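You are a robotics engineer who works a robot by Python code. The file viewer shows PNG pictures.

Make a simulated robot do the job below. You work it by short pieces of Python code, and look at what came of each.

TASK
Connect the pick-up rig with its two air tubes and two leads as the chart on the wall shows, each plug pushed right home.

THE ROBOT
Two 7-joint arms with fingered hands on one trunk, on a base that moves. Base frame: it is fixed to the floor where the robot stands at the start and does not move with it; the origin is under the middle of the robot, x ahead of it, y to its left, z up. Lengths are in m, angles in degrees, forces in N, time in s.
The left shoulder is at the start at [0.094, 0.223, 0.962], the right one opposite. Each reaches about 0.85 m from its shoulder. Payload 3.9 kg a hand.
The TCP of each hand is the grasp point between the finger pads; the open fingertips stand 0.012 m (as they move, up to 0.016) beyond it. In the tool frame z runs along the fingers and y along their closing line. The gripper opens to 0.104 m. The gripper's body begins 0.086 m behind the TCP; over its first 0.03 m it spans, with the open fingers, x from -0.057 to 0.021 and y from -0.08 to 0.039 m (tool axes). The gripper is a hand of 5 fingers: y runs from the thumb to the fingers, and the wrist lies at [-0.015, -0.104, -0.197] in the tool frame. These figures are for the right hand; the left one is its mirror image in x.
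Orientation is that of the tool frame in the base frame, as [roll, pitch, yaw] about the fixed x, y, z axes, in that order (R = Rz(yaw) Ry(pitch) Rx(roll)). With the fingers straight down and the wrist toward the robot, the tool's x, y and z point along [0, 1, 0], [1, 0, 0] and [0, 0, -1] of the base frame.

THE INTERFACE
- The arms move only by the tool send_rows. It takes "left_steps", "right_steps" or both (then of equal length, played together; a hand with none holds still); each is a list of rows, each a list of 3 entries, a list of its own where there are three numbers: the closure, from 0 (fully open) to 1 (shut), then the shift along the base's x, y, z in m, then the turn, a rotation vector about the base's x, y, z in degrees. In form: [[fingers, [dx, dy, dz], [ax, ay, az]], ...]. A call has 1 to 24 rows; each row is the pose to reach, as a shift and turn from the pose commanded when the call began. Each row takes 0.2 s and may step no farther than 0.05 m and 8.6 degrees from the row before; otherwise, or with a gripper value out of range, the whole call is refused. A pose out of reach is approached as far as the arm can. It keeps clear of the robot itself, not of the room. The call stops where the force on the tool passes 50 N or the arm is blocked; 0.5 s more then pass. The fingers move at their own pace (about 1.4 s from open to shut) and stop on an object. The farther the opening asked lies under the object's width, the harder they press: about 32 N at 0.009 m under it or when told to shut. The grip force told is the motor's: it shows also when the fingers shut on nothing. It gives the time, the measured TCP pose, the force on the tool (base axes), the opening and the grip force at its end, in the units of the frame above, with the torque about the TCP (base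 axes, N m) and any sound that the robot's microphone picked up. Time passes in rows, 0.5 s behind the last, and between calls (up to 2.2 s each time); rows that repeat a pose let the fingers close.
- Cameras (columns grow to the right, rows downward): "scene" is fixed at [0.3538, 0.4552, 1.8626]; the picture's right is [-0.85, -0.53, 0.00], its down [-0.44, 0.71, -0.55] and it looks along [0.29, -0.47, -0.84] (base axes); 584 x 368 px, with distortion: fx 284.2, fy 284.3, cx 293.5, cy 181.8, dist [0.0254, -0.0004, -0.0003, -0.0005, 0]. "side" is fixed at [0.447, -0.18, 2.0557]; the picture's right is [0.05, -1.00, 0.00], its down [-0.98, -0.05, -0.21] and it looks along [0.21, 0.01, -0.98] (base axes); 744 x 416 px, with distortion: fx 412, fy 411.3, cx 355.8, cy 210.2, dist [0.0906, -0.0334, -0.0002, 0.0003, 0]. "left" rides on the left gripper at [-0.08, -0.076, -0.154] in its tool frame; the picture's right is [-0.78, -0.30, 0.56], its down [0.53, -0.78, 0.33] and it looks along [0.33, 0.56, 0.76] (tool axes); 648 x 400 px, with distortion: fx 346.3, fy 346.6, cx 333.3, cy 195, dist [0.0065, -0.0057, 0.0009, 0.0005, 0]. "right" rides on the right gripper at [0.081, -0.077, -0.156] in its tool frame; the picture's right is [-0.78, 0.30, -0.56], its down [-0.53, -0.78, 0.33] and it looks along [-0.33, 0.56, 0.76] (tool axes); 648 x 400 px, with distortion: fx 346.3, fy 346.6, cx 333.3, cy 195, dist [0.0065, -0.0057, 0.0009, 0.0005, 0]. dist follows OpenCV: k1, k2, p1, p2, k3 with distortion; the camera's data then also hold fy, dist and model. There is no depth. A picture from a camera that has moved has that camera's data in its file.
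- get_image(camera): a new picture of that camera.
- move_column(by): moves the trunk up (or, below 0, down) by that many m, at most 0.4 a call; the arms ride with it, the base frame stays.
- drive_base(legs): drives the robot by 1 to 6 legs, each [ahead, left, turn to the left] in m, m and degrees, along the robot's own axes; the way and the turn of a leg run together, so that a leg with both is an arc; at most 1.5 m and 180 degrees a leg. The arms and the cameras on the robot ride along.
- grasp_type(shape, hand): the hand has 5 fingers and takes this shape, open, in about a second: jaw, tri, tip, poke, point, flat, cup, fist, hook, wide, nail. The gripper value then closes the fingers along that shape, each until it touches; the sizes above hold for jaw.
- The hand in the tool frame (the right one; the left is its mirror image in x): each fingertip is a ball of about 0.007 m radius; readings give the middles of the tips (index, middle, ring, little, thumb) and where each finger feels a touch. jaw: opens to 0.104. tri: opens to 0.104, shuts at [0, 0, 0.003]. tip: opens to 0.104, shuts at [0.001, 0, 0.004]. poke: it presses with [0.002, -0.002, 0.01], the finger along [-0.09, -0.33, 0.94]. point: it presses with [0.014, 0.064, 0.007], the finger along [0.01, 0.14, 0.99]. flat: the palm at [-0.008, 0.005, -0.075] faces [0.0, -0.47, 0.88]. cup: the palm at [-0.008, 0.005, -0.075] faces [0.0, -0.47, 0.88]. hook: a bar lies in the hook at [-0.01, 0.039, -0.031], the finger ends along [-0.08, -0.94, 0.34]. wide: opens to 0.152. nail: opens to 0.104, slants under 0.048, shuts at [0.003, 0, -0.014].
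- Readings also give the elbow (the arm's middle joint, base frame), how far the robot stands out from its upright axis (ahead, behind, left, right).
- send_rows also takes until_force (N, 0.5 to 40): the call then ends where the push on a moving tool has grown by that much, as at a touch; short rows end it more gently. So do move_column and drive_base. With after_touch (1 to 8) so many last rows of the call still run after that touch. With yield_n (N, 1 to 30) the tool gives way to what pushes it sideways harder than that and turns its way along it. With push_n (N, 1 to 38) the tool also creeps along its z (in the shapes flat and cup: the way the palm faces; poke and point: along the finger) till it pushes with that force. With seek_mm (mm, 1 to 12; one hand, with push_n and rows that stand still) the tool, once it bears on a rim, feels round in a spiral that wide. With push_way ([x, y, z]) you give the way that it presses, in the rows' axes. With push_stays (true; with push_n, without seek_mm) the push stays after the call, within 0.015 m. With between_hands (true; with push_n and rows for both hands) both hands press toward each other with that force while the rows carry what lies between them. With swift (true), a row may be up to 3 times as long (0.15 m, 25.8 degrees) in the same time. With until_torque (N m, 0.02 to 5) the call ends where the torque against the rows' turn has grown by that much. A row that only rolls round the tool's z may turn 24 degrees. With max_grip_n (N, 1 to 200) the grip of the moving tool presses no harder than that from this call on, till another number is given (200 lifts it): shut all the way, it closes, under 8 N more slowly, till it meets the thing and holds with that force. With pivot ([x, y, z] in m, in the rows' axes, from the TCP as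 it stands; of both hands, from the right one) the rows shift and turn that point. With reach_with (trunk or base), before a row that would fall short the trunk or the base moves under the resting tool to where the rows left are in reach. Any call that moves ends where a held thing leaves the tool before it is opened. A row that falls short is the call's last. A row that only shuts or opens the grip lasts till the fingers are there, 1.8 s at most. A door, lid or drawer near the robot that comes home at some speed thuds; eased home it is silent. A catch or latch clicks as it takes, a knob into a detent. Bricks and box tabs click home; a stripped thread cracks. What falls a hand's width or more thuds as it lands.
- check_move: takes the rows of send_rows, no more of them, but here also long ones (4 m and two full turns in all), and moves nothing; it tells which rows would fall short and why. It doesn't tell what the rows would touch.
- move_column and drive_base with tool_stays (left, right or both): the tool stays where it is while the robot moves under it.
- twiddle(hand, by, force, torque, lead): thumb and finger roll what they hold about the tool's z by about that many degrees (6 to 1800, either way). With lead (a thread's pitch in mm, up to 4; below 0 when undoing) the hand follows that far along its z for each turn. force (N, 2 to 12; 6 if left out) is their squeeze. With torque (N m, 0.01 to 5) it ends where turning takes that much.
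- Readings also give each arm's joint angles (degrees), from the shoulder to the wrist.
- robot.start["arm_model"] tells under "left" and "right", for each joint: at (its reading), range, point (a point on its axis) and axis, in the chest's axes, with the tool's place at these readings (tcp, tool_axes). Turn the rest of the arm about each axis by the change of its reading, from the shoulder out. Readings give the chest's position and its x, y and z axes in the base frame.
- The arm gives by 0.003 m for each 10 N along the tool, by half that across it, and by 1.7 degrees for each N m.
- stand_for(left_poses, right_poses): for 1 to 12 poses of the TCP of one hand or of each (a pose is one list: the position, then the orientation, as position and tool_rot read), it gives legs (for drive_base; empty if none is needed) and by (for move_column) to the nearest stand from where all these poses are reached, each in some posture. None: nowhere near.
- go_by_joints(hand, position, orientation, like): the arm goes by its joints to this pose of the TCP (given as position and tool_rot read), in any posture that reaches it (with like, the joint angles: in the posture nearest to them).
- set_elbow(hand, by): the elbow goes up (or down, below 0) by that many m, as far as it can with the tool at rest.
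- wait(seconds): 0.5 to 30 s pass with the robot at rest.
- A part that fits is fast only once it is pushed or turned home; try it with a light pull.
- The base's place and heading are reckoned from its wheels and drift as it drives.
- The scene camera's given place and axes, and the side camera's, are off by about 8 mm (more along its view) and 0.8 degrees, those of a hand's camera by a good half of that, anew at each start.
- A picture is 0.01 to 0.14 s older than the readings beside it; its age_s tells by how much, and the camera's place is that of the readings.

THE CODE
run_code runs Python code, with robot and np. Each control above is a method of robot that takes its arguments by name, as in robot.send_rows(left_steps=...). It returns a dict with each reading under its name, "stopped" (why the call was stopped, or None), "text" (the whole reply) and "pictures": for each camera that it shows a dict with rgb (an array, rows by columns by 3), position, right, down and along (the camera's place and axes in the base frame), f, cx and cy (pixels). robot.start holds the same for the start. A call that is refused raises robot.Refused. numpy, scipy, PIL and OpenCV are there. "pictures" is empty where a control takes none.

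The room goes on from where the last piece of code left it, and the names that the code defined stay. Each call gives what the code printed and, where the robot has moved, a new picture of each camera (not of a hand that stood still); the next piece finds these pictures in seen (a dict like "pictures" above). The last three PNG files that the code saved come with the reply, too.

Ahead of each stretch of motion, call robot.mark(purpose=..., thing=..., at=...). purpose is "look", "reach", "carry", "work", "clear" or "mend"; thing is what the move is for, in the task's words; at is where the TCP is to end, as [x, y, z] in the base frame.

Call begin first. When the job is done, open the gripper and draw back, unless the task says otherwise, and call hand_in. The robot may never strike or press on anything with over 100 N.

Request:
begin()

```text
The code runs in /workdir/runs/start0.
time: 0.0
left_position: [0.5165, 0.2429, 1.1251]
left_tool_rot: [-180.0, 0.1, 90.1]
left_force: [0.0, 0.1, -1.1]
left_ft_torque: [0.04, 0.0, -0.01]
left_grip_width: 0.1038
left_finger_force: 0.0
left_shape: jaw
left_fingertips: [[-0.0069, 0.0579, 0.003], [0.0105, 0.0596, 0.0043], [0.0282, 0.0595, -0.0002], [0.0423, 0.0569, -0.0191], [0.0002, -0.0589, 0.0019]]
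left_joint angles: [135.9, 41.8, -58.7, 87.7, 82.1, -115.3, 42.4]
left_elbow: [0.315, 0.4268, 1.0927]
right_position: [0.4115, -0.1471, 1.077]
right_tool_rot: [-180.0, 0.0, 89.9]
right_force: [-1.8, -0.5, -0.1]
right_ft_torque: [-0.01, 0.0, -0.05]
right_grip_width: 0.1033
right_finger_force: 0.1
right_shape: jaw
right_fingertips: [[0.0065, 0.0577, 0.0033], [-0.0112, 0.0596, 0.0039], [-0.0283, 0.0596, -0.0005], [-0.0437, 0.0575, -0.0195], [0.0002, -0.0584, 0.0017]]
right_joint angles: [140.8, 39.7, -61.5, 112.5, 98.0, -115.3, 74.1]
right_elbow: [0.3085, -0.4223, 1.1126]
trunk travel left (down, up): [-0.1, 0.291]
robot x, y, heading: [0.0015, -0.0006, -0.3]
stands out: [0.592, 0.446, 0.508, 0.493]
chest position: [0.0587, 0.0015, 0.973]
chest axes: [[0.9546, -0.0001, -0.2978], [0.0, 1.0, -0.0003], [0.2978, 0.0003, 0.9546]]
at 0 s; pictures: scene, right, left, side
```

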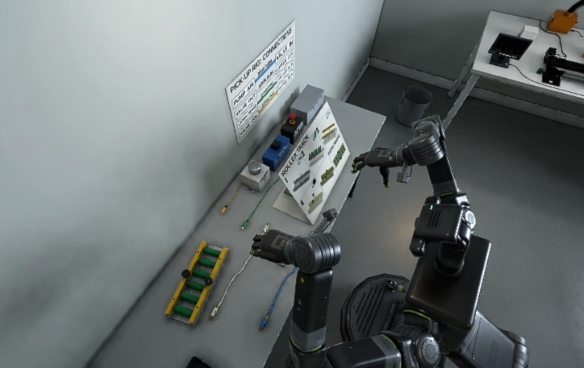

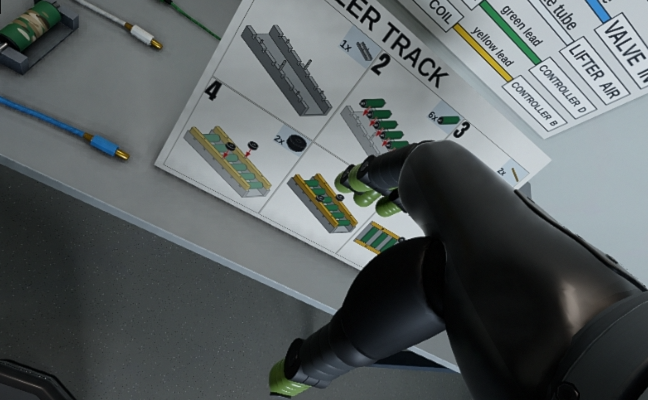

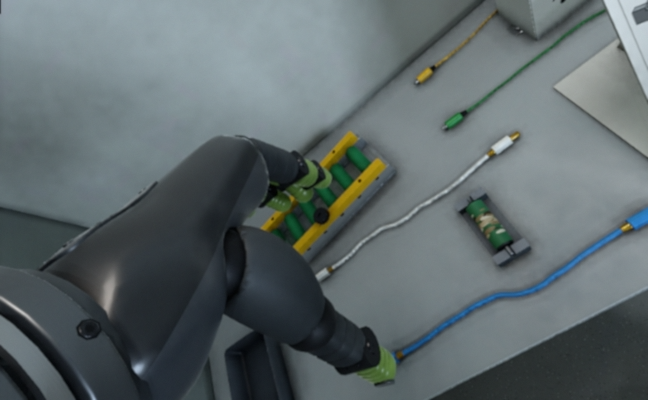

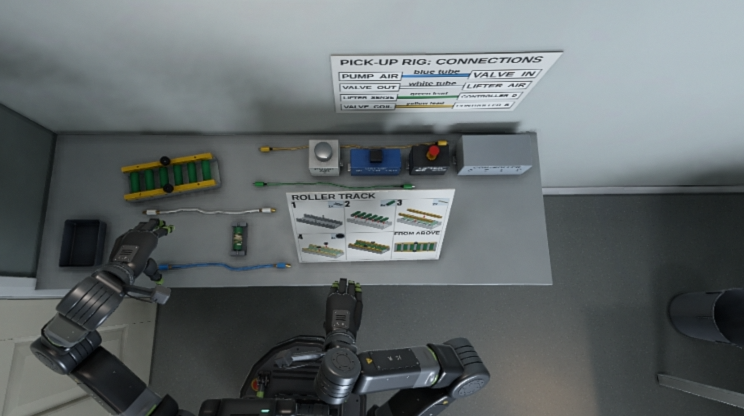

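```python
from PIL import Image
import cv2, json
print(robot.start.keys())
for k,p in robot.start['pictures'].items():
    print(k,{a:(b if a!='rgb' else b.shape) for a,b in p.items()})
def crop(p,box,s,name):
    im=Image.fromarray(p['rgb']).crop(box)
    im=im.resize((int(im.width*s),int(im.height*s)),Image.LANCZOS); im.save(name)
P=robot.start['pictures']
crop(P['side'],(230,35,590,295),4,'a.png')
crop(P['scene'],(190,10,410,250),5,'b.png')
crop(P['side'],(30,120,330,300),4,'c.png')
print(json.dumps(robot.start['arm_model']))
```

```text
dict_keys(['stopped', 'text', 'time', 'left_position', 'left_tool_rot', 'left_force', 'left_ft_torque', 'left_grip_width', 'left_finger_force', 'left_shape', 'left_fingertips', 'left_joint angles', 'left_elbow', 'right_position', 'right_tool_rot', 'right_force', 'right_ft_torque', 'right_grip_width', 'right_finger_force', 'right_shape', 'right_fingertips', 'right_joint angles', 'right_elbow', 'trunk travel left (down, up)', 'robot x, y, heading', 'stands out', 'chest position', 'chest axes', 'pictures', 'arm_model'])
scene {'position': array([0.3538, 0.4552, 1.8626]), 'right': array([-0.8508, -0.5254,  0.    ]), 'down': array([-0.4391,  0.7111, -0.5492]), 'along': array([ 0.2886, -0.4673, -0.8357]), 'f': 284.2, 'cx': 293.5, 'cy': 181.8, 'fy': 284.3, 'dist': array([ 0.0254, -0.0004, -0.0003, -0.0005,  0.    ]), 'model': 'radial', 'age_s': 0.115, 'rgb': (368, 584, 3)}
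right {'position': array([ 0.3349, -0.0653,  1.2333]), 'right': array([ 0.295 , -0.7765,  0.5568]), 'down': array([-0.7779, -0.5335, -0.3319]), 'along': array([ 0.5547, -0.3353, -0.7615]), 'f': 346.3, 'cx': 333.3, 'cy': 195.0, 'fy': 346.6, 'dist': array([ 0.0065, -0.0057,  0.0009,  0.0005,  0.    ]), 'model': 'radial', 'age_s': 0.1, 'rgb': (400, 648, 3)}
left {'position': array([0.441 , 0.1629, 1.2799]), 'right': array([-0.2968, -0.7769, -0.5554]), 'down': array([-0.7787,  0.5335, -0.3301]), 'along': array([ 0.5527,  0.3344, -0.7632]), 'f': 346.3, 'cx': 333.3, 'cy': 195.0, 'fy': 346.6, 'dist': array([ 0.0065, -0.0057,  0.0009,  0.0005,  0.    ]), 'model': 'radial', 'age_s': 0.111, 'rgb': (400, 648, 3)}
side {'position': array([ 0.447 , -0.18  ,  2.0557]), 'right': array([ 0.0498, -0.9988,  0.    ]), 'down': array([-0.9757, -0.0487, -0.2135]), 'along': array([ 0.2133,  0.0106, -0.9769]), 'f': 412.0, 'cx': 355.8, 'cy': 210.2, 'fy': 411.3, 'dist': array([ 0.0906, -0.0334, -0.0002,  0.0003,  0.    ]), 'model': 'radial', 'age_s': 0.114, 'rgb': (416, 744, 3)}
{"left": {"at": [135.94, 41.82, -58.66, 87.74, 82.06, -115.31, 42.42], "range": [[-66.0, 170.0], [-23.0, 147.0], [-147.0, 147.0], [2.0, 144.0], [-164.0, 164.0], [-115.0, 115.0], [-172.0, 172.0]], "point": [[0.0374, 0.1533, 0.0001], [0.0374, 0.2228, 0.0002], [0.0882, 0.2883, 0.0529], [0.2072, 0.4284, 0.1915], [0.2214, 0.3832, 0.2782], [0.2298, 0.2578, 0.4409], [0.2745, 0.2578, 0.4089]], "axis": [[0.0001, -1.0, -0.0003], [-0.7203, -0.0003, 0.6936], [-0.5169, -0.6666, -0.537], [0.8558, -0.3874, -0.3428], [-0.0408, 0.61, -0.7913], [-0.3925, -0.7381, -0.5487], [-0.8132, -0.0003, 0.582]], "slides": [false, false, false, false, false, false, false], "tcp": [0.3885, 0.2429, 0.284], "tool_axes": [[-0.0001, 1.0, 0.0003], [0.9542, 0.0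, 0.2991], [0.2991, 0.0003, -0.9542]]}, "right": {"at": [140.76, 39.67, -61.5, 112.53, 97.98, -115.27, 74.06], "range": [[-66.0, 170.0], [-23.0, 147.0], [-147.0, 147.0], [2.0, 144.0], [-164.0, 164.0], [-115.0, 115.0], [-172.0, 172.0]], "point": [[0.0375, -0.1538, 0.0001], [0.0375, -0.2233, 0.0], [0.0852, -0.2861, 0.0587], [0.1962, -0.419, 0.2104], [0.1855, -0.3415, 0.2708], [0.1441, -0.1627, 0.3636], [0.1888, -0.1628, 0.3316]], "axis": [[0.0001, -1.0, -0.0003], [0.7761, 0.0002, -0.6306], [0.4855, -0.6385, 0.5972], [-0.8741, -0.3675, 0.3177], [-0.2014, 0.8693, 0.4514], [0.559, -0.2764, 0.7817], [0.8133, -0.0005, -0.5818]], "slides": [false, false, false, false, false, false, false], "tcp": [0.3028, -0.1478, 0.2067], "tool_axes": [[0.0015, 1.0, 0.0012], [0.9541, -0.0018, 0.2994], [0.2994, 0.0007, -0.9541]]}}
at 0 s; pictures: a.png, b.png, c.png
```

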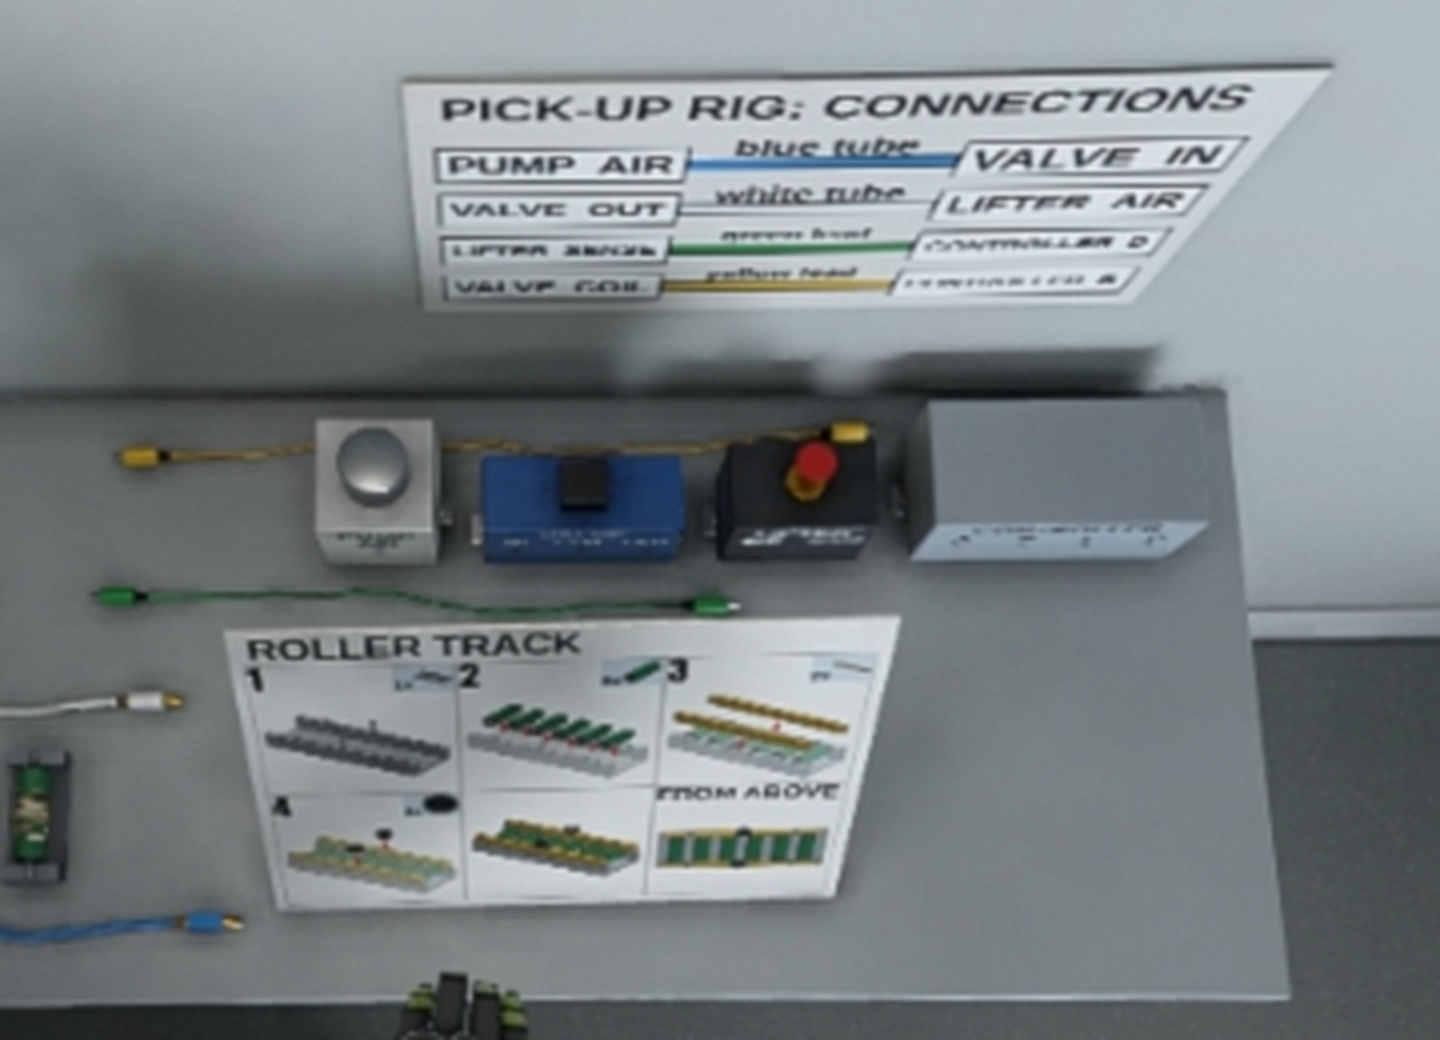

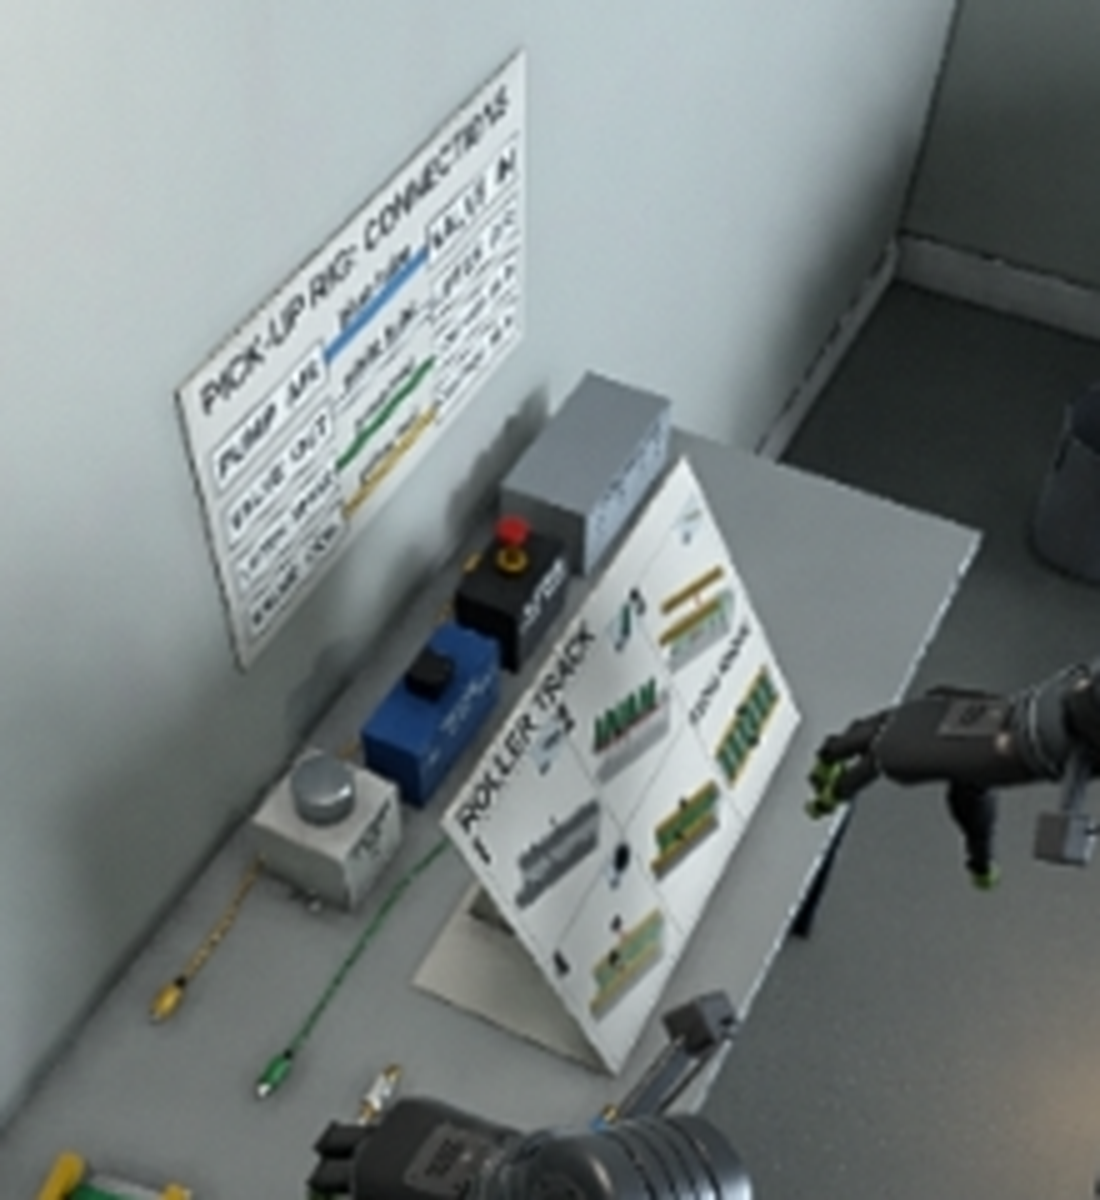

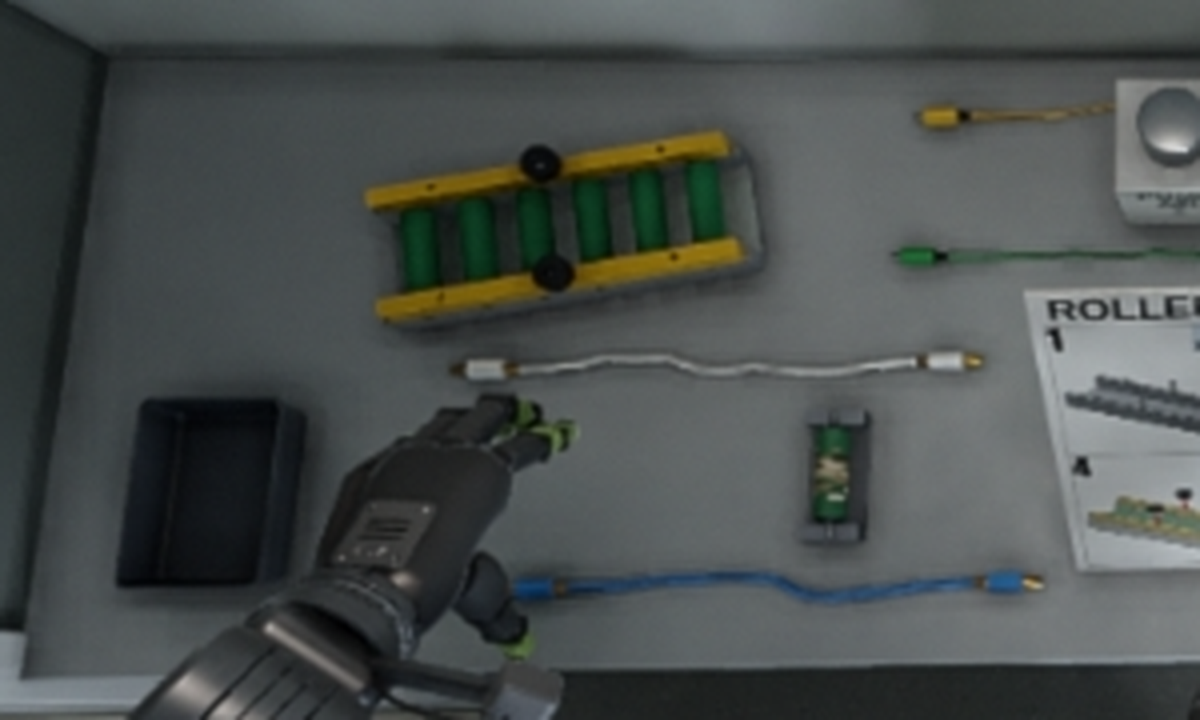

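```python
def K(p): return np.array([[p['f'],0,p['cx']],[0,p.get('fy',p['f']),p['cy']],[0,0,1.]])
def Rc(p): return np.array([p['right'],p['down'],p['along']])
def ray(p,uv):
    n=cv2.undistortPoints(np.array([[uv]],float),K(p),np.array(p['dist']))[0,0]
    d=Rc(p).T@np.array([n[0],n[1],1.]); return np.array(p['position']),d/np.linalg.norm(d)
def proj(p,X):
    X=np.atleast_2d(np.array(X,float)); Xc=(X-p['position'])@Rc(p).T
    return cv2.projectPoints(Xc,np.zeros(3),np.zeros(3),K(p),np.array(p['dist']))[0][:,0]
def tri(*obs):
    A=np.zeros((3,3));b=np.zeros(3);rs=[]
    for p,uv in obs:
        o,d=ray(p,uv);M=np.eye(3)-np.outer(d,d);A+=M;b+=M@o;rs.append((o,M))
    X=np.linalg.solve(A,b);return X.round(4),[round(float(np.linalg.norm(M@(X-o))),4) for o,M in rs]
def onpl(p,uv,ax,v):
    o,d=ray(p,uv);return (o+d*(v-o[ax])/d[ax]).round(4)
S=P['side'];C=P['scene'];L0=P['left'];R0=P['right']
a=lambda x,y:(230+x/4-.5,35+y/4-.5)
b=lambda x,y:(190+x/5-.5,10+y/5-.5)
c=lambda x,y:(30+x/4-.5,120+y/4-.5)
pts={'sheetTL':(a(224,630),b(442,824)),'sheetTR':(a(900,617),b(686,456)),'sheetBL':(a(278,910),b(614,1075)),'sheetBR':(a(835,895),b(800,716)),
'tableFR':(a(1289,997),b(981,533)),'red':(a(816,462),b(513,528)),'yelL':(a(140,456),b(168,1000)),'grnL':(a(117,597),b(273,1073)),'whiteR':(a(147,701),b(380,1095)),
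'ctlTFL':(a(938,524),b(586,515)),'ctlTFR':(a(1207,520),b(670,399)),'ctlTBL':(a(930,402),b(500,487)),'ctlTBR':(a(1198,399),b(589,372)),
'pumpTFL':(a(317,531),b(346,859)),'pumpTFR':(a(436,529),b(398,787)),'pumpTBL':(a(317,420),b(254,823)),
'valveTFL':(a(482,528),b(418,757)),'valveTFR':(a(684,526),b(499,645)),'valveTBL':(a(483,457),b(361,731)),
'chartTL':(a(403,80),b(177,395)),'chartBL':(a(424,312),b(244,668)),'chartTR':(a(1333,66),b(524,48))}
for k,(u,v) in pts.items(): print(k,*tri((S,u),(C,v)))
print(tri((S,a(140,456)),(C,b(168,1000)),(L0,(425,75))))
print(tri((S,a(117,597)),(C,b(273,1073)),(L0,(454,121))))
print(tri((S,a(147,701)),(C,b(380,1095)),(L0,(502,145)),(R0,(141,35))))
print(tri((S,a(205,922)),(L0,(638,219)),(R0,(103,146))))
crop(R0,(400,0,648,160),5,'a.png'); crop(L0,(380,0,648,200),5,'b.png'); crop(R0,(0,0,260,200),5,'c.png')
```

```text
sheetTL [0.6983 0.0073 1.0578] [0.0043, 0.0043]
sheetTR [ 0.73   -0.4132  1.0554] [0.0026, 0.0026]
sheetBL [ 0.5495 -0.0028  0.798 ] [0.0027, 0.0027]
sheetBR [ 0.5828 -0.424   0.7971] [0.0021, 0.0021]
tableFR [ 0.5284 -0.7599  0.7863] [0.0006, 0.0006]
red [ 0.8815 -0.3835  0.9234] [0.002, 0.002]
yelL [0.9047 0.1348 0.7988] [0.0047, 0.0047]
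grnL [0.7877 0.1422 0.7992] [0.0037, 0.0037]
whiteR [0.7047 0.1114 0.7959] [0.0049, 0.0049]
ctlTFL [ 0.8578 -0.484   0.8707] [0.001, 0.001]
ctlTFR [ 0.8693 -0.68    0.8716] [0.0009, 0.0009]
ctlTBL [ 0.957  -0.4798  0.8636] [0.0018, 0.0018]
ctlTBR [ 0.9669 -0.6783  0.8671] [0.0007, 0.0007]
pumpTFL [ 0.8235 -0.0215  0.8776] [0.005, 0.005]
pumpTFR [ 0.8321 -0.1096  0.8704] [0.005, 0.005]
pumpTBL [ 0.9147 -0.0141  0.8699] [0.0046, 0.0046]
valveTFL [ 0.834  -0.1441  0.8732] [0.0047, 0.0047]
valveTFR [ 0.8451 -0.2957  0.8679] [0.0043, 0.0043]
valveTBL [ 0.8916 -0.1416  0.8732] [0.0033, 0.0033]
chartTL [ 0.9722 -0.0983  1.2299] [0.0037, 0.0037]
chartBL [ 0.9691 -0.0962  0.9544] [0.0025, 0.0025]
chartTR [ 1.0044 -0.6035  1.2268] [0.001, 0.001]
(array([0.9071, 0.1324, 0.7879]), [0.0085, 0.0023, 0.0063])
(array([0.7885, 0.1396, 0.7891]), [0.0079, 0.0011, 0.007])
(array([0.7065, 0.1068, 0.7821]), [0.0104, 0.0022, 0.0053, 0.0037])
(array([0.5358, 0.0461, 0.7816]), [0.0105, 0.0048, 0.0066])
at 0 s; pictures: a.png, b.png, c.png
```

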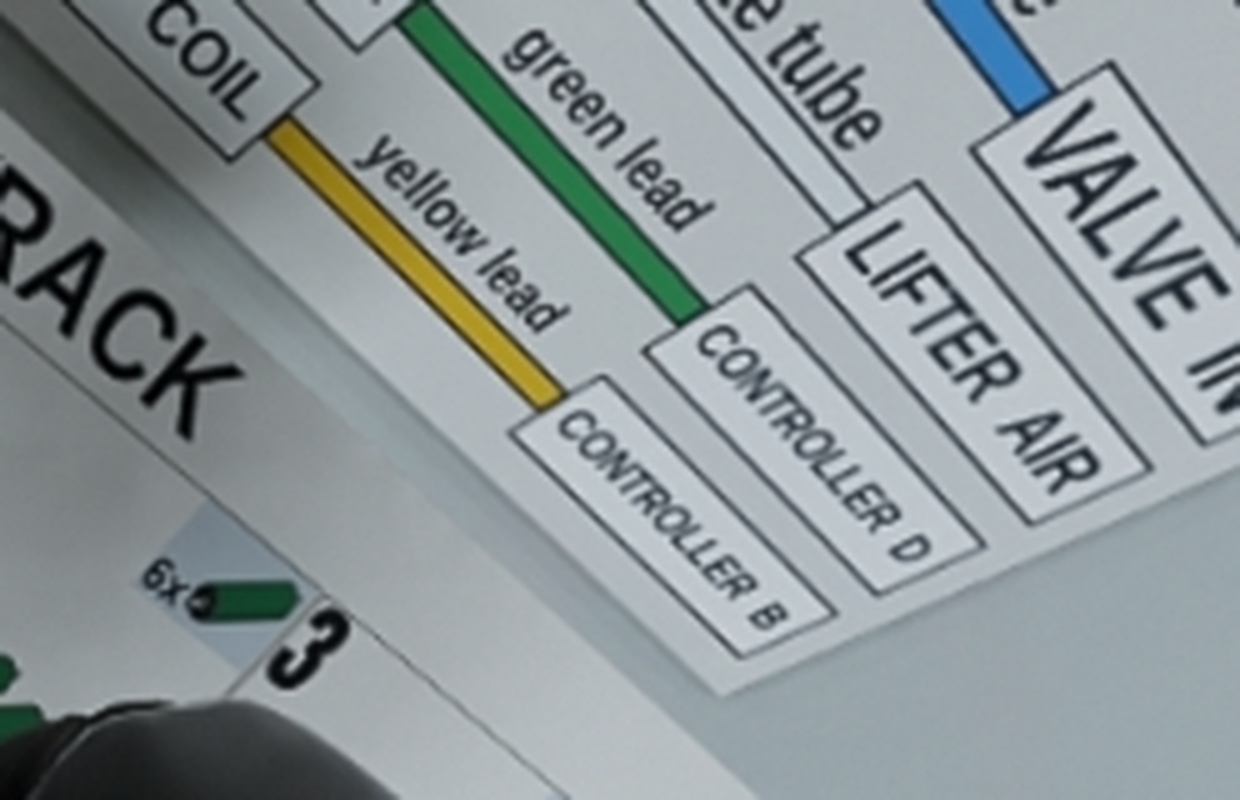

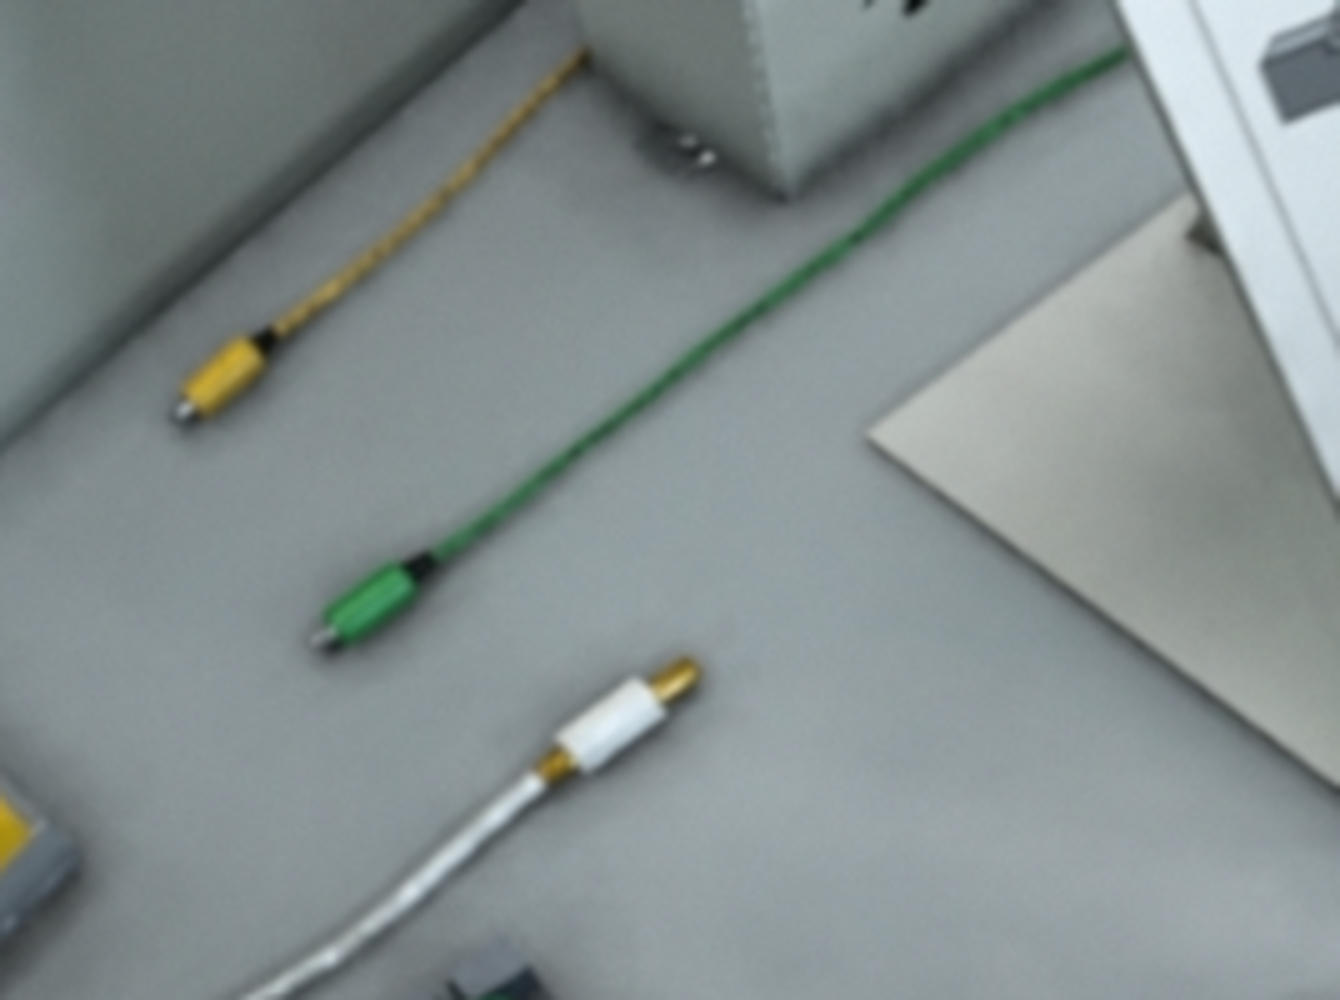

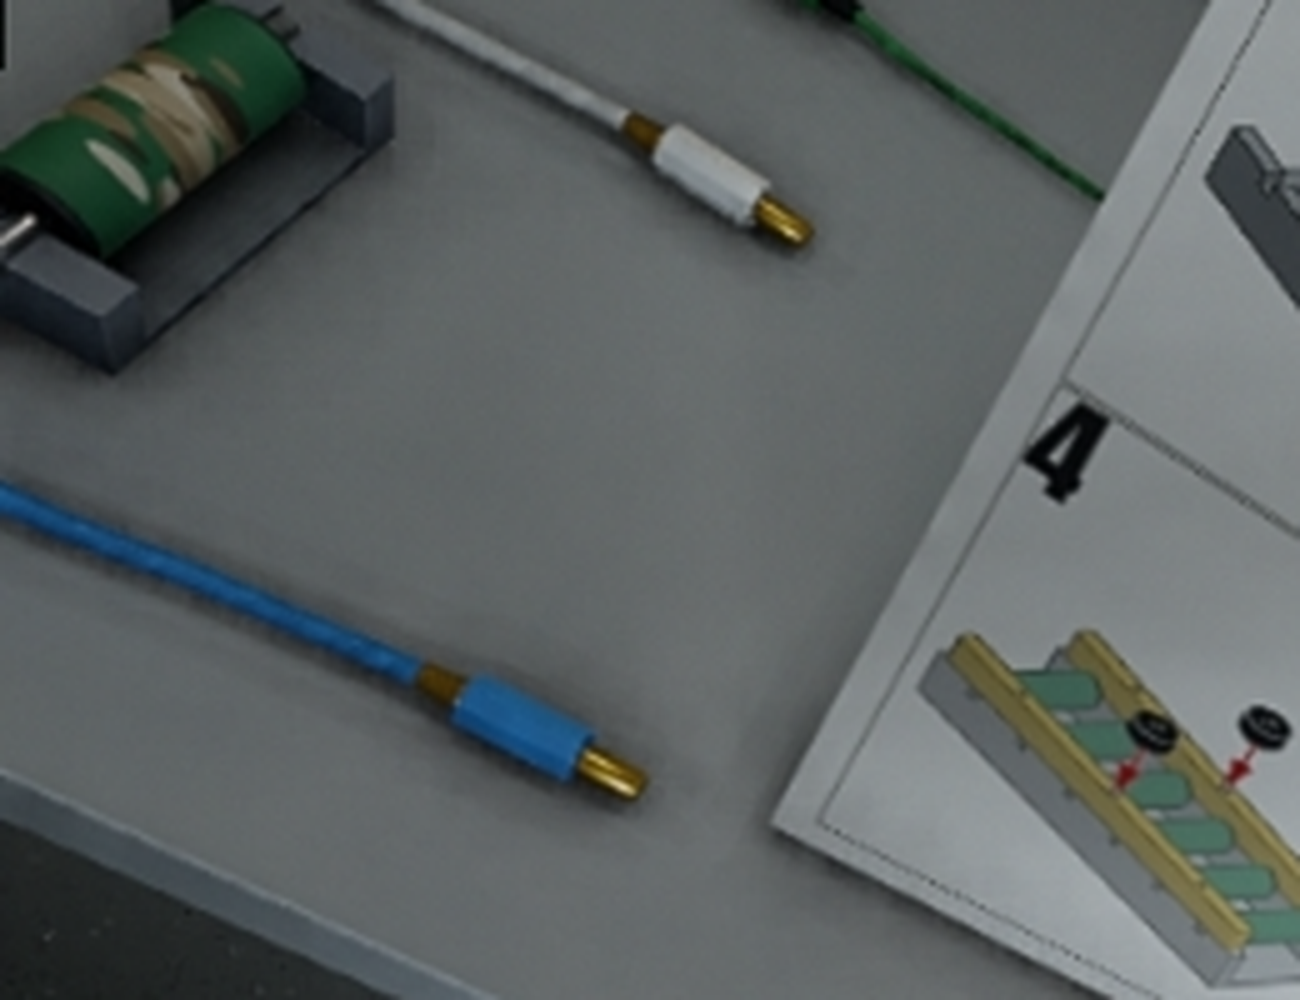

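```python
def avg(cam,n=6):
    ps=[robot.get_image(camera=cam) for i in range(n)]
    ps=[q['pictures'][cam] for q in ps]
    p=dict(ps[-1]); p['rgb']=np.mean([q['rgb'].astype(float) for q in ps],0).round().astype(np.uint8)
    p['sd']=np.std([q['rgb'].astype(float) for q in ps],0).mean()
    return p
S=avg('side');C=avg('scene');print(S['sd'],C['sd'])
crop(S,(300,130,540,195),6,'a.png')
crop(C,(230,80,340,230),8,'b.png')
crop(C,(240,100,540,368),4,'c.png')
```

```text
0.6631868132553549 0.6761163480504394
at 0 s; pictures: a.png, b.png, c.png
```

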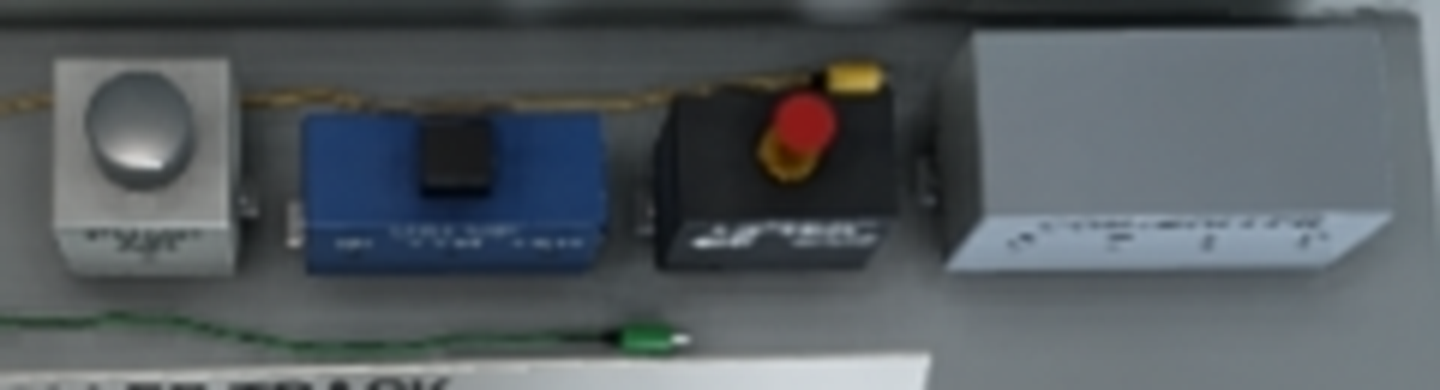

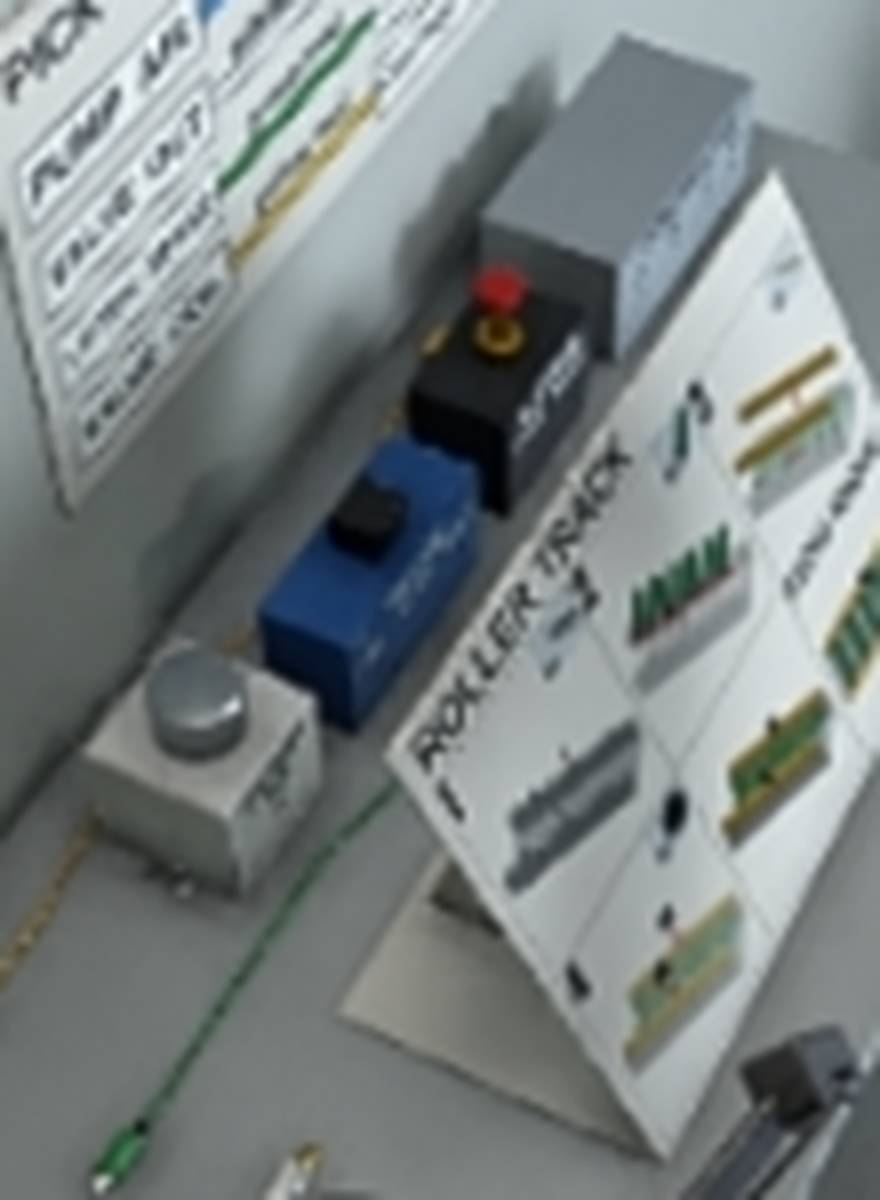

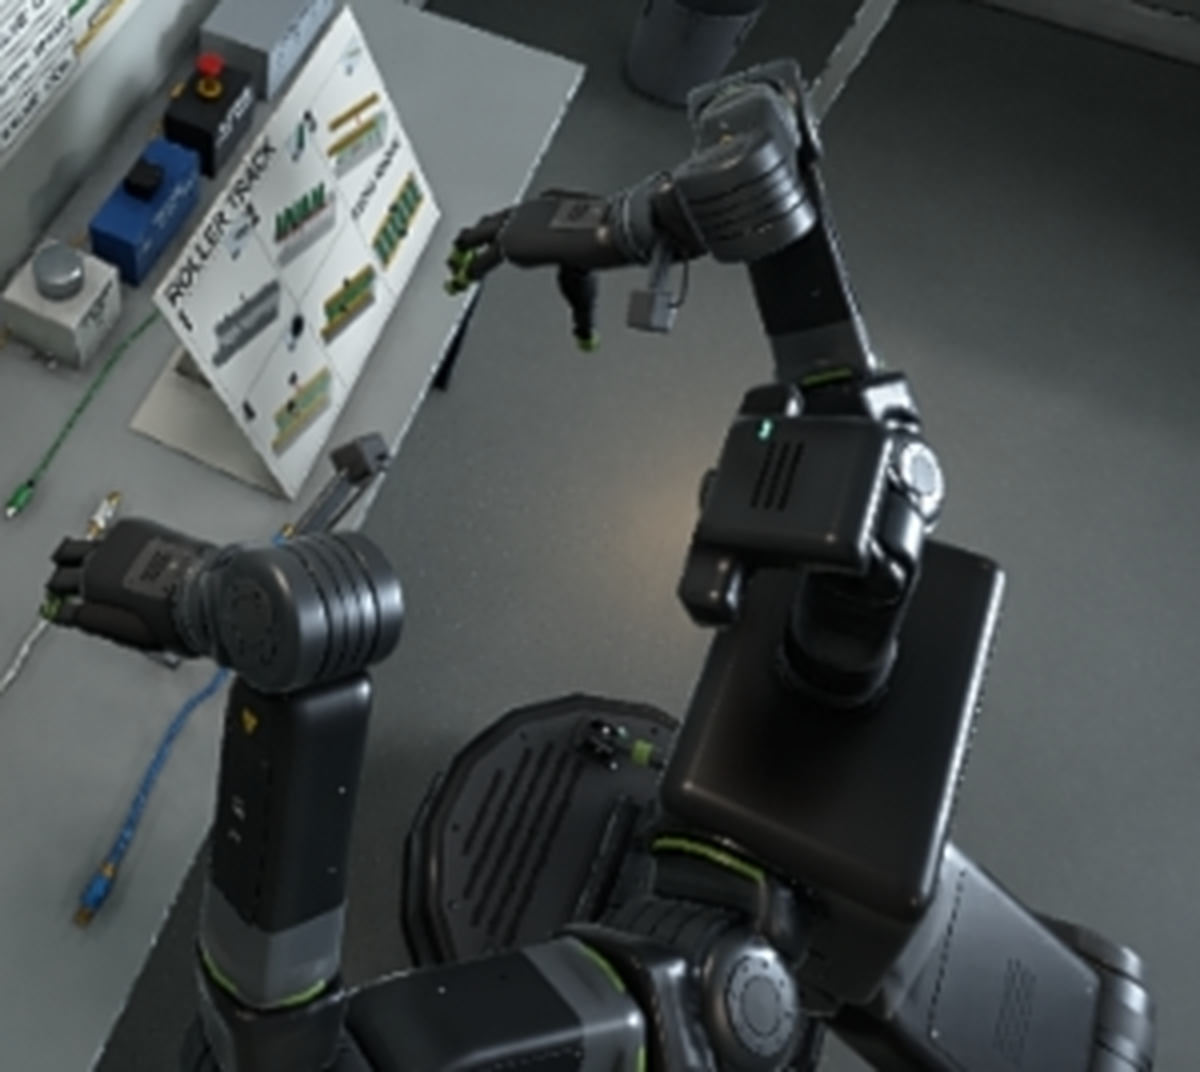

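```python
from scipy.spatial.transform import Rotation as Ro
from scipy.optimize import least_squares
np.set_printoptions(suppress=True,precision=4,linewidth=160)
def adj(p,x):
    q=dict(p); q['position']=np.array(p['position'])+x[:3]; M=Ro.from_rotvec(x[3:6]).as_matrix()
    for k in('right','down','along'): q[k]=M@np.array(p[k])
    return q
s6=lambda x,y:(300+x/6-.5,130+y/6-.5); c8=lambda x,y:(230+x/8-.5,80+y/8-.5); l5=lambda x,y:(380+x/5-.5,y/5-.5); r5=lambda x,y:(x/5-.5,y/5-.5); r5b=lambda x,y:(400+x/5-.5,y/5-.5); c4=lambda x,y:(240+x/4-.5,100+y/4-.5)
O={'pTFL':{'S':s6(55,222),'C':c8(228,820)},'pTFR':{'S':s6(237,222),'C':c8(315,702)},'pTBL':{'S':s6(55,59),'C':c8(84,752)},
'pBFL':{'S':s6(72,276),'C':c8(243,897),'L':l5(787,197)},
'vTFL':{'S':s6(305,223),'C':c8(348,652)},'vTFR':{'S':s6(606,221),'C':c8(477,470)},'vTBL':{'S':s6(305,116),'C':c8(257,613)},'vBFL':{'S':s6(307,273),'C':c8(353,730)},
'lTFL':{'S':s6(678,218),'C':c8(500,424)},'lBFL':{'S':s6(662,268),'C':c8(505,513)},
'cTFL':{'S':s6(985,215),'C':c8(616,265)},'cTFR':{'S':s6(1394,211),'C':c8(753,82)},'cTBL':{'S':s6(973,32),'C':c8(481,217)},'cTBR':{'S':s6(1378,28),'C':c8(622,34)},'cBFL':{'S':s6(946,270),'C':c8(615,357)},
'plate':{'C':c8(341,1016),'L':l5(866,435)},
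'shTL':{'S':a(224,630),'C':c8(385,757)},'shTR':{'S':a(900,617),'C':c8(776,170),'R':(551,160)},'shBL':{'S':a(278,910),'C':c8(666,1160),'R':r5(773,823)},'shBR':{'S':a(835,895),'C':b(800,716)},
'tabFR':{'S':a(1289,997),'C':b(981,533)},
'yelL':{'S':a(140,456),'C':b(168,1000),'L':l5(222,377)},'grnL':{'S':a(117,597),'C':c8(121,1155),'L':l5(370,603)},
'whR':{'S':a(147,701),'C':c4(103,515),'L':l5(610,724),'R':r5(709,174)},'blR':{'S':a(205,922),'L':(638,219),'R':r5(522,728)},
'chBR':{'S':a(1130,303),'R':r5b(724,697)},'chTL':{'S':a(403,80),'C':b(177,395)},'chBL':{'S':a(424,312),'C':b(244,668)},'chTR':{'S':a(1333,66),'C':b(524,48)},'red':{'S':s6(805,123),'C':c8(501,288)}}
cams={'S':S,'C':C,'L':L0,'R':R0};ck=list(cams);nm=list(O)
X0=np.array([tri(*[(cams[k],uv) for k,uv in O[n].items()])[0] for n in nm])
lev={'pBFL':0,'vBFL':0,'lBFL':0,'cBFL':0,'tabFR':0,'yelL':.007,'grnL':.007,'whR':.007,'blR':.007}
def res(x):
    cs={k:adj(cams[k],x[6*i:6*i+6]) for i,k in enumerate(ck)};X=x[25:].reshape(-1,3);r=[]
    for i,k in enumerate(ck):
        f=1 if k in'SC' else .55
        r+=list(x[6*i:6*i+3]/(.006*f))+list(x[6*i+3:6*i+6]/np.radians(.6*f))
    for n,Xi in zip(nm,X):
        for k,uv in O[n].items(): r+=list((proj(cs[k],Xi)[0]-uv)/.5)
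        if n in lev: r.append((Xi[2]-x[24]-lev[n])/.0015)
    return np.array(r)
sol=least_squares(res,np.r_[np.zeros(24),.78,X0.ravel()],loss='soft_l1')
x=sol.x;print(x[:24].reshape(4,6),x[24],np.sqrt(np.mean(sol.fun**2)))
cs={k:adj(cams[k],x[6*i:6*i+6]) for i,k in enumerate(ck)};Xs=dict(zip(nm,x[25:].reshape(-1,3)));ZT=x[24]
d=Xs['pTFL']-Xs['cTFR'];th=np.arctan2(-d[0],d[1]);print('angle',np.degrees(th))
T=Ro.from_euler('z',th).as_matrix()
for n in nm: print(n,Xs[n],T.T@Xs[n])
Sa=cs['S']
print('---')
for n,uv,h in [('yelR',s6(853,78),.007),('grnR',s6(647,339),.007),('whL',c(486,370),.007),('blL',c(530,590),.007),('wall',c(900,58),0),('wallR',a(1225,390),0),('front',c(900,664),0),('leftend',c(105,57),0),('cradle1',c(870,410),.02),('cradle2',c(800,545),.02),('trackR',c(765,265),0),('trackR2',c(748,150),0)]:
    print(n,T.T@onpl(Sa,uv,2,ZT+h))
for n,p,uvs in [('blue',cs['R'],[r5(420,675),r5(466,697),r5(586,758),r5(645,787)]),('white',cs['R'],[r5(627,122),r5(664,142),r5(758,203),r5(812,238)]),('green',cs['L'],[l5(436,560),l5(408,578),l5(334,628),l5(314,643)]),('whiteL',cs['L'],[l5(538,778),l5(570,756),l5(652,694),l5(698,667)])]:
    q=np.array([onpl(p,uv,2,ZT+.007) for uv in uvs]);print(n,np.linalg.norm(np.diff(q,axis=0),axis=1))
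```

```text
[[-0.0049 -0.0019  0.0003 -0.0081  0.0048  0.0036]
 [ 0.0022 -0.0005  0.0025 -0.0029  0.0062 -0.0034]
 [-0.0023 -0.0011  0.0013  0.0005  0.0019 -0.0034]
 [ 0.0035  0.002  -0.0024 -0.0003  0.0012  0.0044]] 0.7841138413951915 0.379037913221225
angle 3.703867893501461
pTFL [ 0.822  -0.0287  0.8643] [ 0.8185 -0.0818  0.8643]
pTFR [ 0.8293 -0.1196  0.8584] [ 0.8198 -0.173   0.8584]
pTBL [ 0.9083 -0.0225  0.8679] [ 0.9049 -0.0811  0.8679]
pBFL [ 0.8207 -0.0296  0.7848] [ 0.8171 -0.0825  0.7848]
vTFL [ 0.829  -0.1541  0.8648] [ 0.8173 -0.2073  0.8648]
vTFR [ 0.8388 -0.3053  0.8644] [ 0.8173 -0.3589  0.8644]
vTBL [ 0.8866 -0.1508  0.8639] [ 0.875  -0.2077  0.8639]
vBFL [ 0.8287 -0.1551  0.7844] [ 0.817  -0.2083  0.7844]
lTFL [ 0.8422 -0.3408  0.8676] [ 0.8185 -0.3945  0.8676]
lBFL [ 0.8416 -0.3444  0.7842] [ 0.8176 -0.3981  0.7842]
cTFL [ 0.8522 -0.4942  0.8658] [ 0.8185 -0.5482  0.8658]
cTFR [ 0.8653 -0.6969  0.8613] [ 0.8185 -0.7514  0.8613]
cTBL [ 0.9496 -0.4883  0.8637] [ 0.9161 -0.5486  0.8637]
cTBR [ 0.9616 -0.6904  0.8637] [ 0.915  -0.7511  0.8637]
cBFL [ 0.8488 -0.4953  0.7843] [ 0.8151 -0.5491  0.7843]
plate [0.7288 0.0062 0.7962] [ 0.7277 -0.0409  0.7962]
shTL [ 0.6928 -0.0002  1.0535] [ 0.6914 -0.045   1.0535]
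shTR [ 0.7246 -0.4228  1.0524] [ 0.6958 -0.4687  1.0524]
shBL [ 0.5412 -0.0132  0.7904] [ 0.5392 -0.0482  0.7904]
shBR [ 0.5756 -0.4369  0.7905] [ 0.5462 -0.4732  0.7905]
tabFR [ 0.5205 -0.7745  0.7839] [ 0.4693 -0.8065  0.7839]
yelL [0.8977 0.1273 0.7906] [0.9041 0.069  0.7906]
grnL [0.7799 0.1331 0.7911] [0.7869 0.0825 0.7911]
whR [0.6973 0.102  0.7917] [0.7025 0.0568 0.7917]
blR [0.5296 0.0418 0.7899] [0.5312 0.0075 0.7899]
chBR [ 0.9938 -0.6077  0.9499] [ 0.9525 -0.6706  0.9499]
chTL [ 0.9665 -0.1039  1.2278] [ 0.9577 -0.1662  1.2278]
chBL [ 0.9625 -0.1042  0.95  ] [ 0.9537 -0.1661  0.95  ]
chTR [ 0.9994 -0.6108  1.2262] [ 0.9578 -0.6741  1.2262]
red [ 0.8768 -0.3945  0.9156] [ 0.8495 -0.4503  0.9156]
---
yelR [ 0.9207 -0.5035  0.7911]
grnR [ 0.7761 -0.3876  0.7911]
whL [0.6992 0.4048 0.7911]
blL [0.5308 0.3573 0.7911]
wall [0.9573 0.1036 0.7841]
wallR [ 0.9542 -0.8088  0.7841]
front [0.4712 0.0843 0.7841]
leftend [0.9553 0.7175 0.7841]
cradle1 [0.6622 0.1109 0.8041]
cradle2 [0.5597 0.1579 0.8041]
trackR [0.7835 0.2026 0.7841]
trackR2 [0.879  0.2209 0.7841]
blue [0.0099 0.027  0.0137]
white [0.0094 0.026  0.0154]
green [0.0096 0.0264 0.0075]
whiteL [0.0103 0.027  0.0134]
at 0 s; pictures: none, as the robot has not moved
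```

```python
robot.mark(purpose='reach',thing='green lead',at=[0.41,-0.147,1.36])
r=robot.move_column(by=0.28)
print(r['text'])
```

```text
time: 4.1
left_position: [0.5162, 0.2442, 1.4059]
left_tool_rot: [179.9, -0.3, 90.0]
left_force: [-0.3, -0.5, 0.1]
left_ft_torque: [0.0, 0.0, 0.02]
left_grip_width: 0.1038
left_finger_force: 0.0
left_shape: jaw
left_fingertips: [[-0.0069, 0.0579, 0.003], [0.0105, 0.0596, 0.0043], [0.0282, 0.0595, -0.0002], [0.0423, 0.0569, -0.0191], [0.0002, -0.0589, 0.0019]]
left_joint angles: [106.1, 31.2, -45.4, 74.9, 61.2, -115.2, 29.7]
left_elbow: [0.2839, 0.3825, 1.3554]
right_position: [0.412, -0.1484, 1.3568]
right_tool_rot: [-179.7, -0.2, 90.0]
right_force: [0.4, -1.3, 0.2]
right_ft_torque: [0.01, 0.02, -0.03]
right_grip_width: 0.1033
right_finger_force: 0.1
right_shape: jaw
right_fingertips: [[0.0065, 0.0577, 0.0033], [-0.0112, 0.0596, 0.0039], [-0.0283, 0.0596, -0.0005], [-0.0437, 0.0575, -0.0195], [0.0002, -0.0584, 0.0017]]
right_joint angles: [110.0, 35.3, -57.0, 104.2, 81.3, -115.3, 63.1]
right_elbow: [0.2662, -0.4005, 1.368]
trunk travel left (down, up): [-0.38, 0.011]
robot x, y, heading: [0.0015, -0.0006, -0.3]
stands out: [0.593, 0.311, 0.461, 0.475]
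chest position: [-0.0264, 0.0003, 1.2656]
chest axes: [[1.0, 0.0, -0.0028], [0.0, 1.0, 0.0], [0.0028, 0.0, 1.0]]
at 4 s; pictures: scene, right, left, side
```

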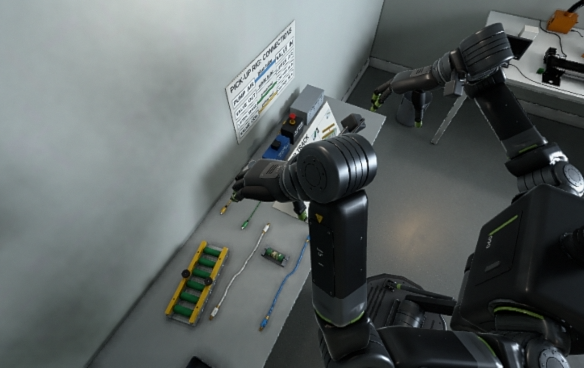

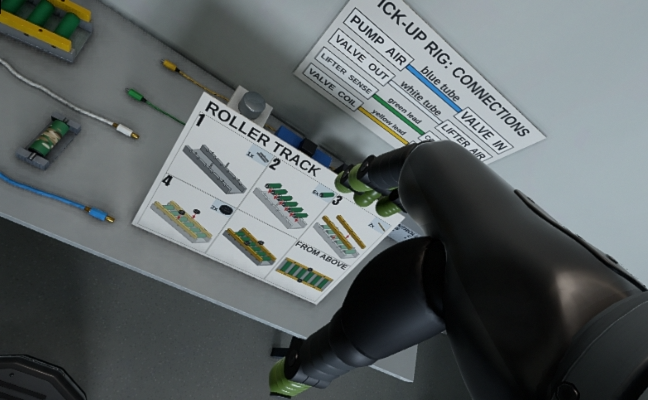

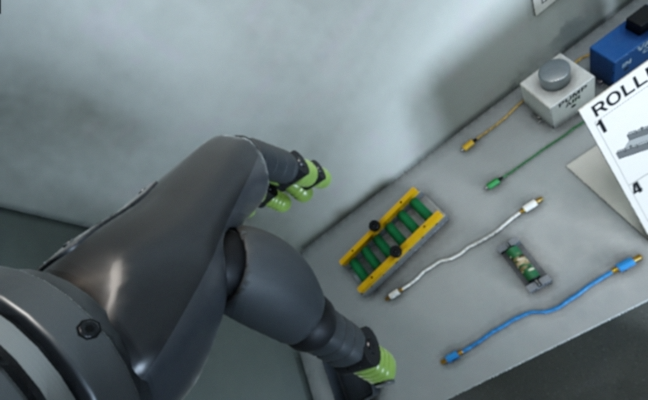

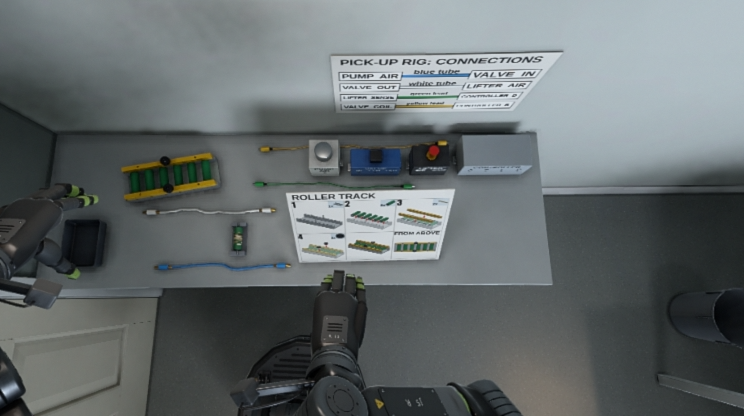

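```python
L1=avg('left');R1=avg('right');C1=avg('scene');S1=avg('side')
crop(L1,(500,0,648,140),8,'a.png')
crop(R1,(220,70,440,260),6,'b.png')
crop(C1,(330,160,584,368),5,'c.png')
```

```text
at 4 s; pictures: a.png, b.png, c.png
```

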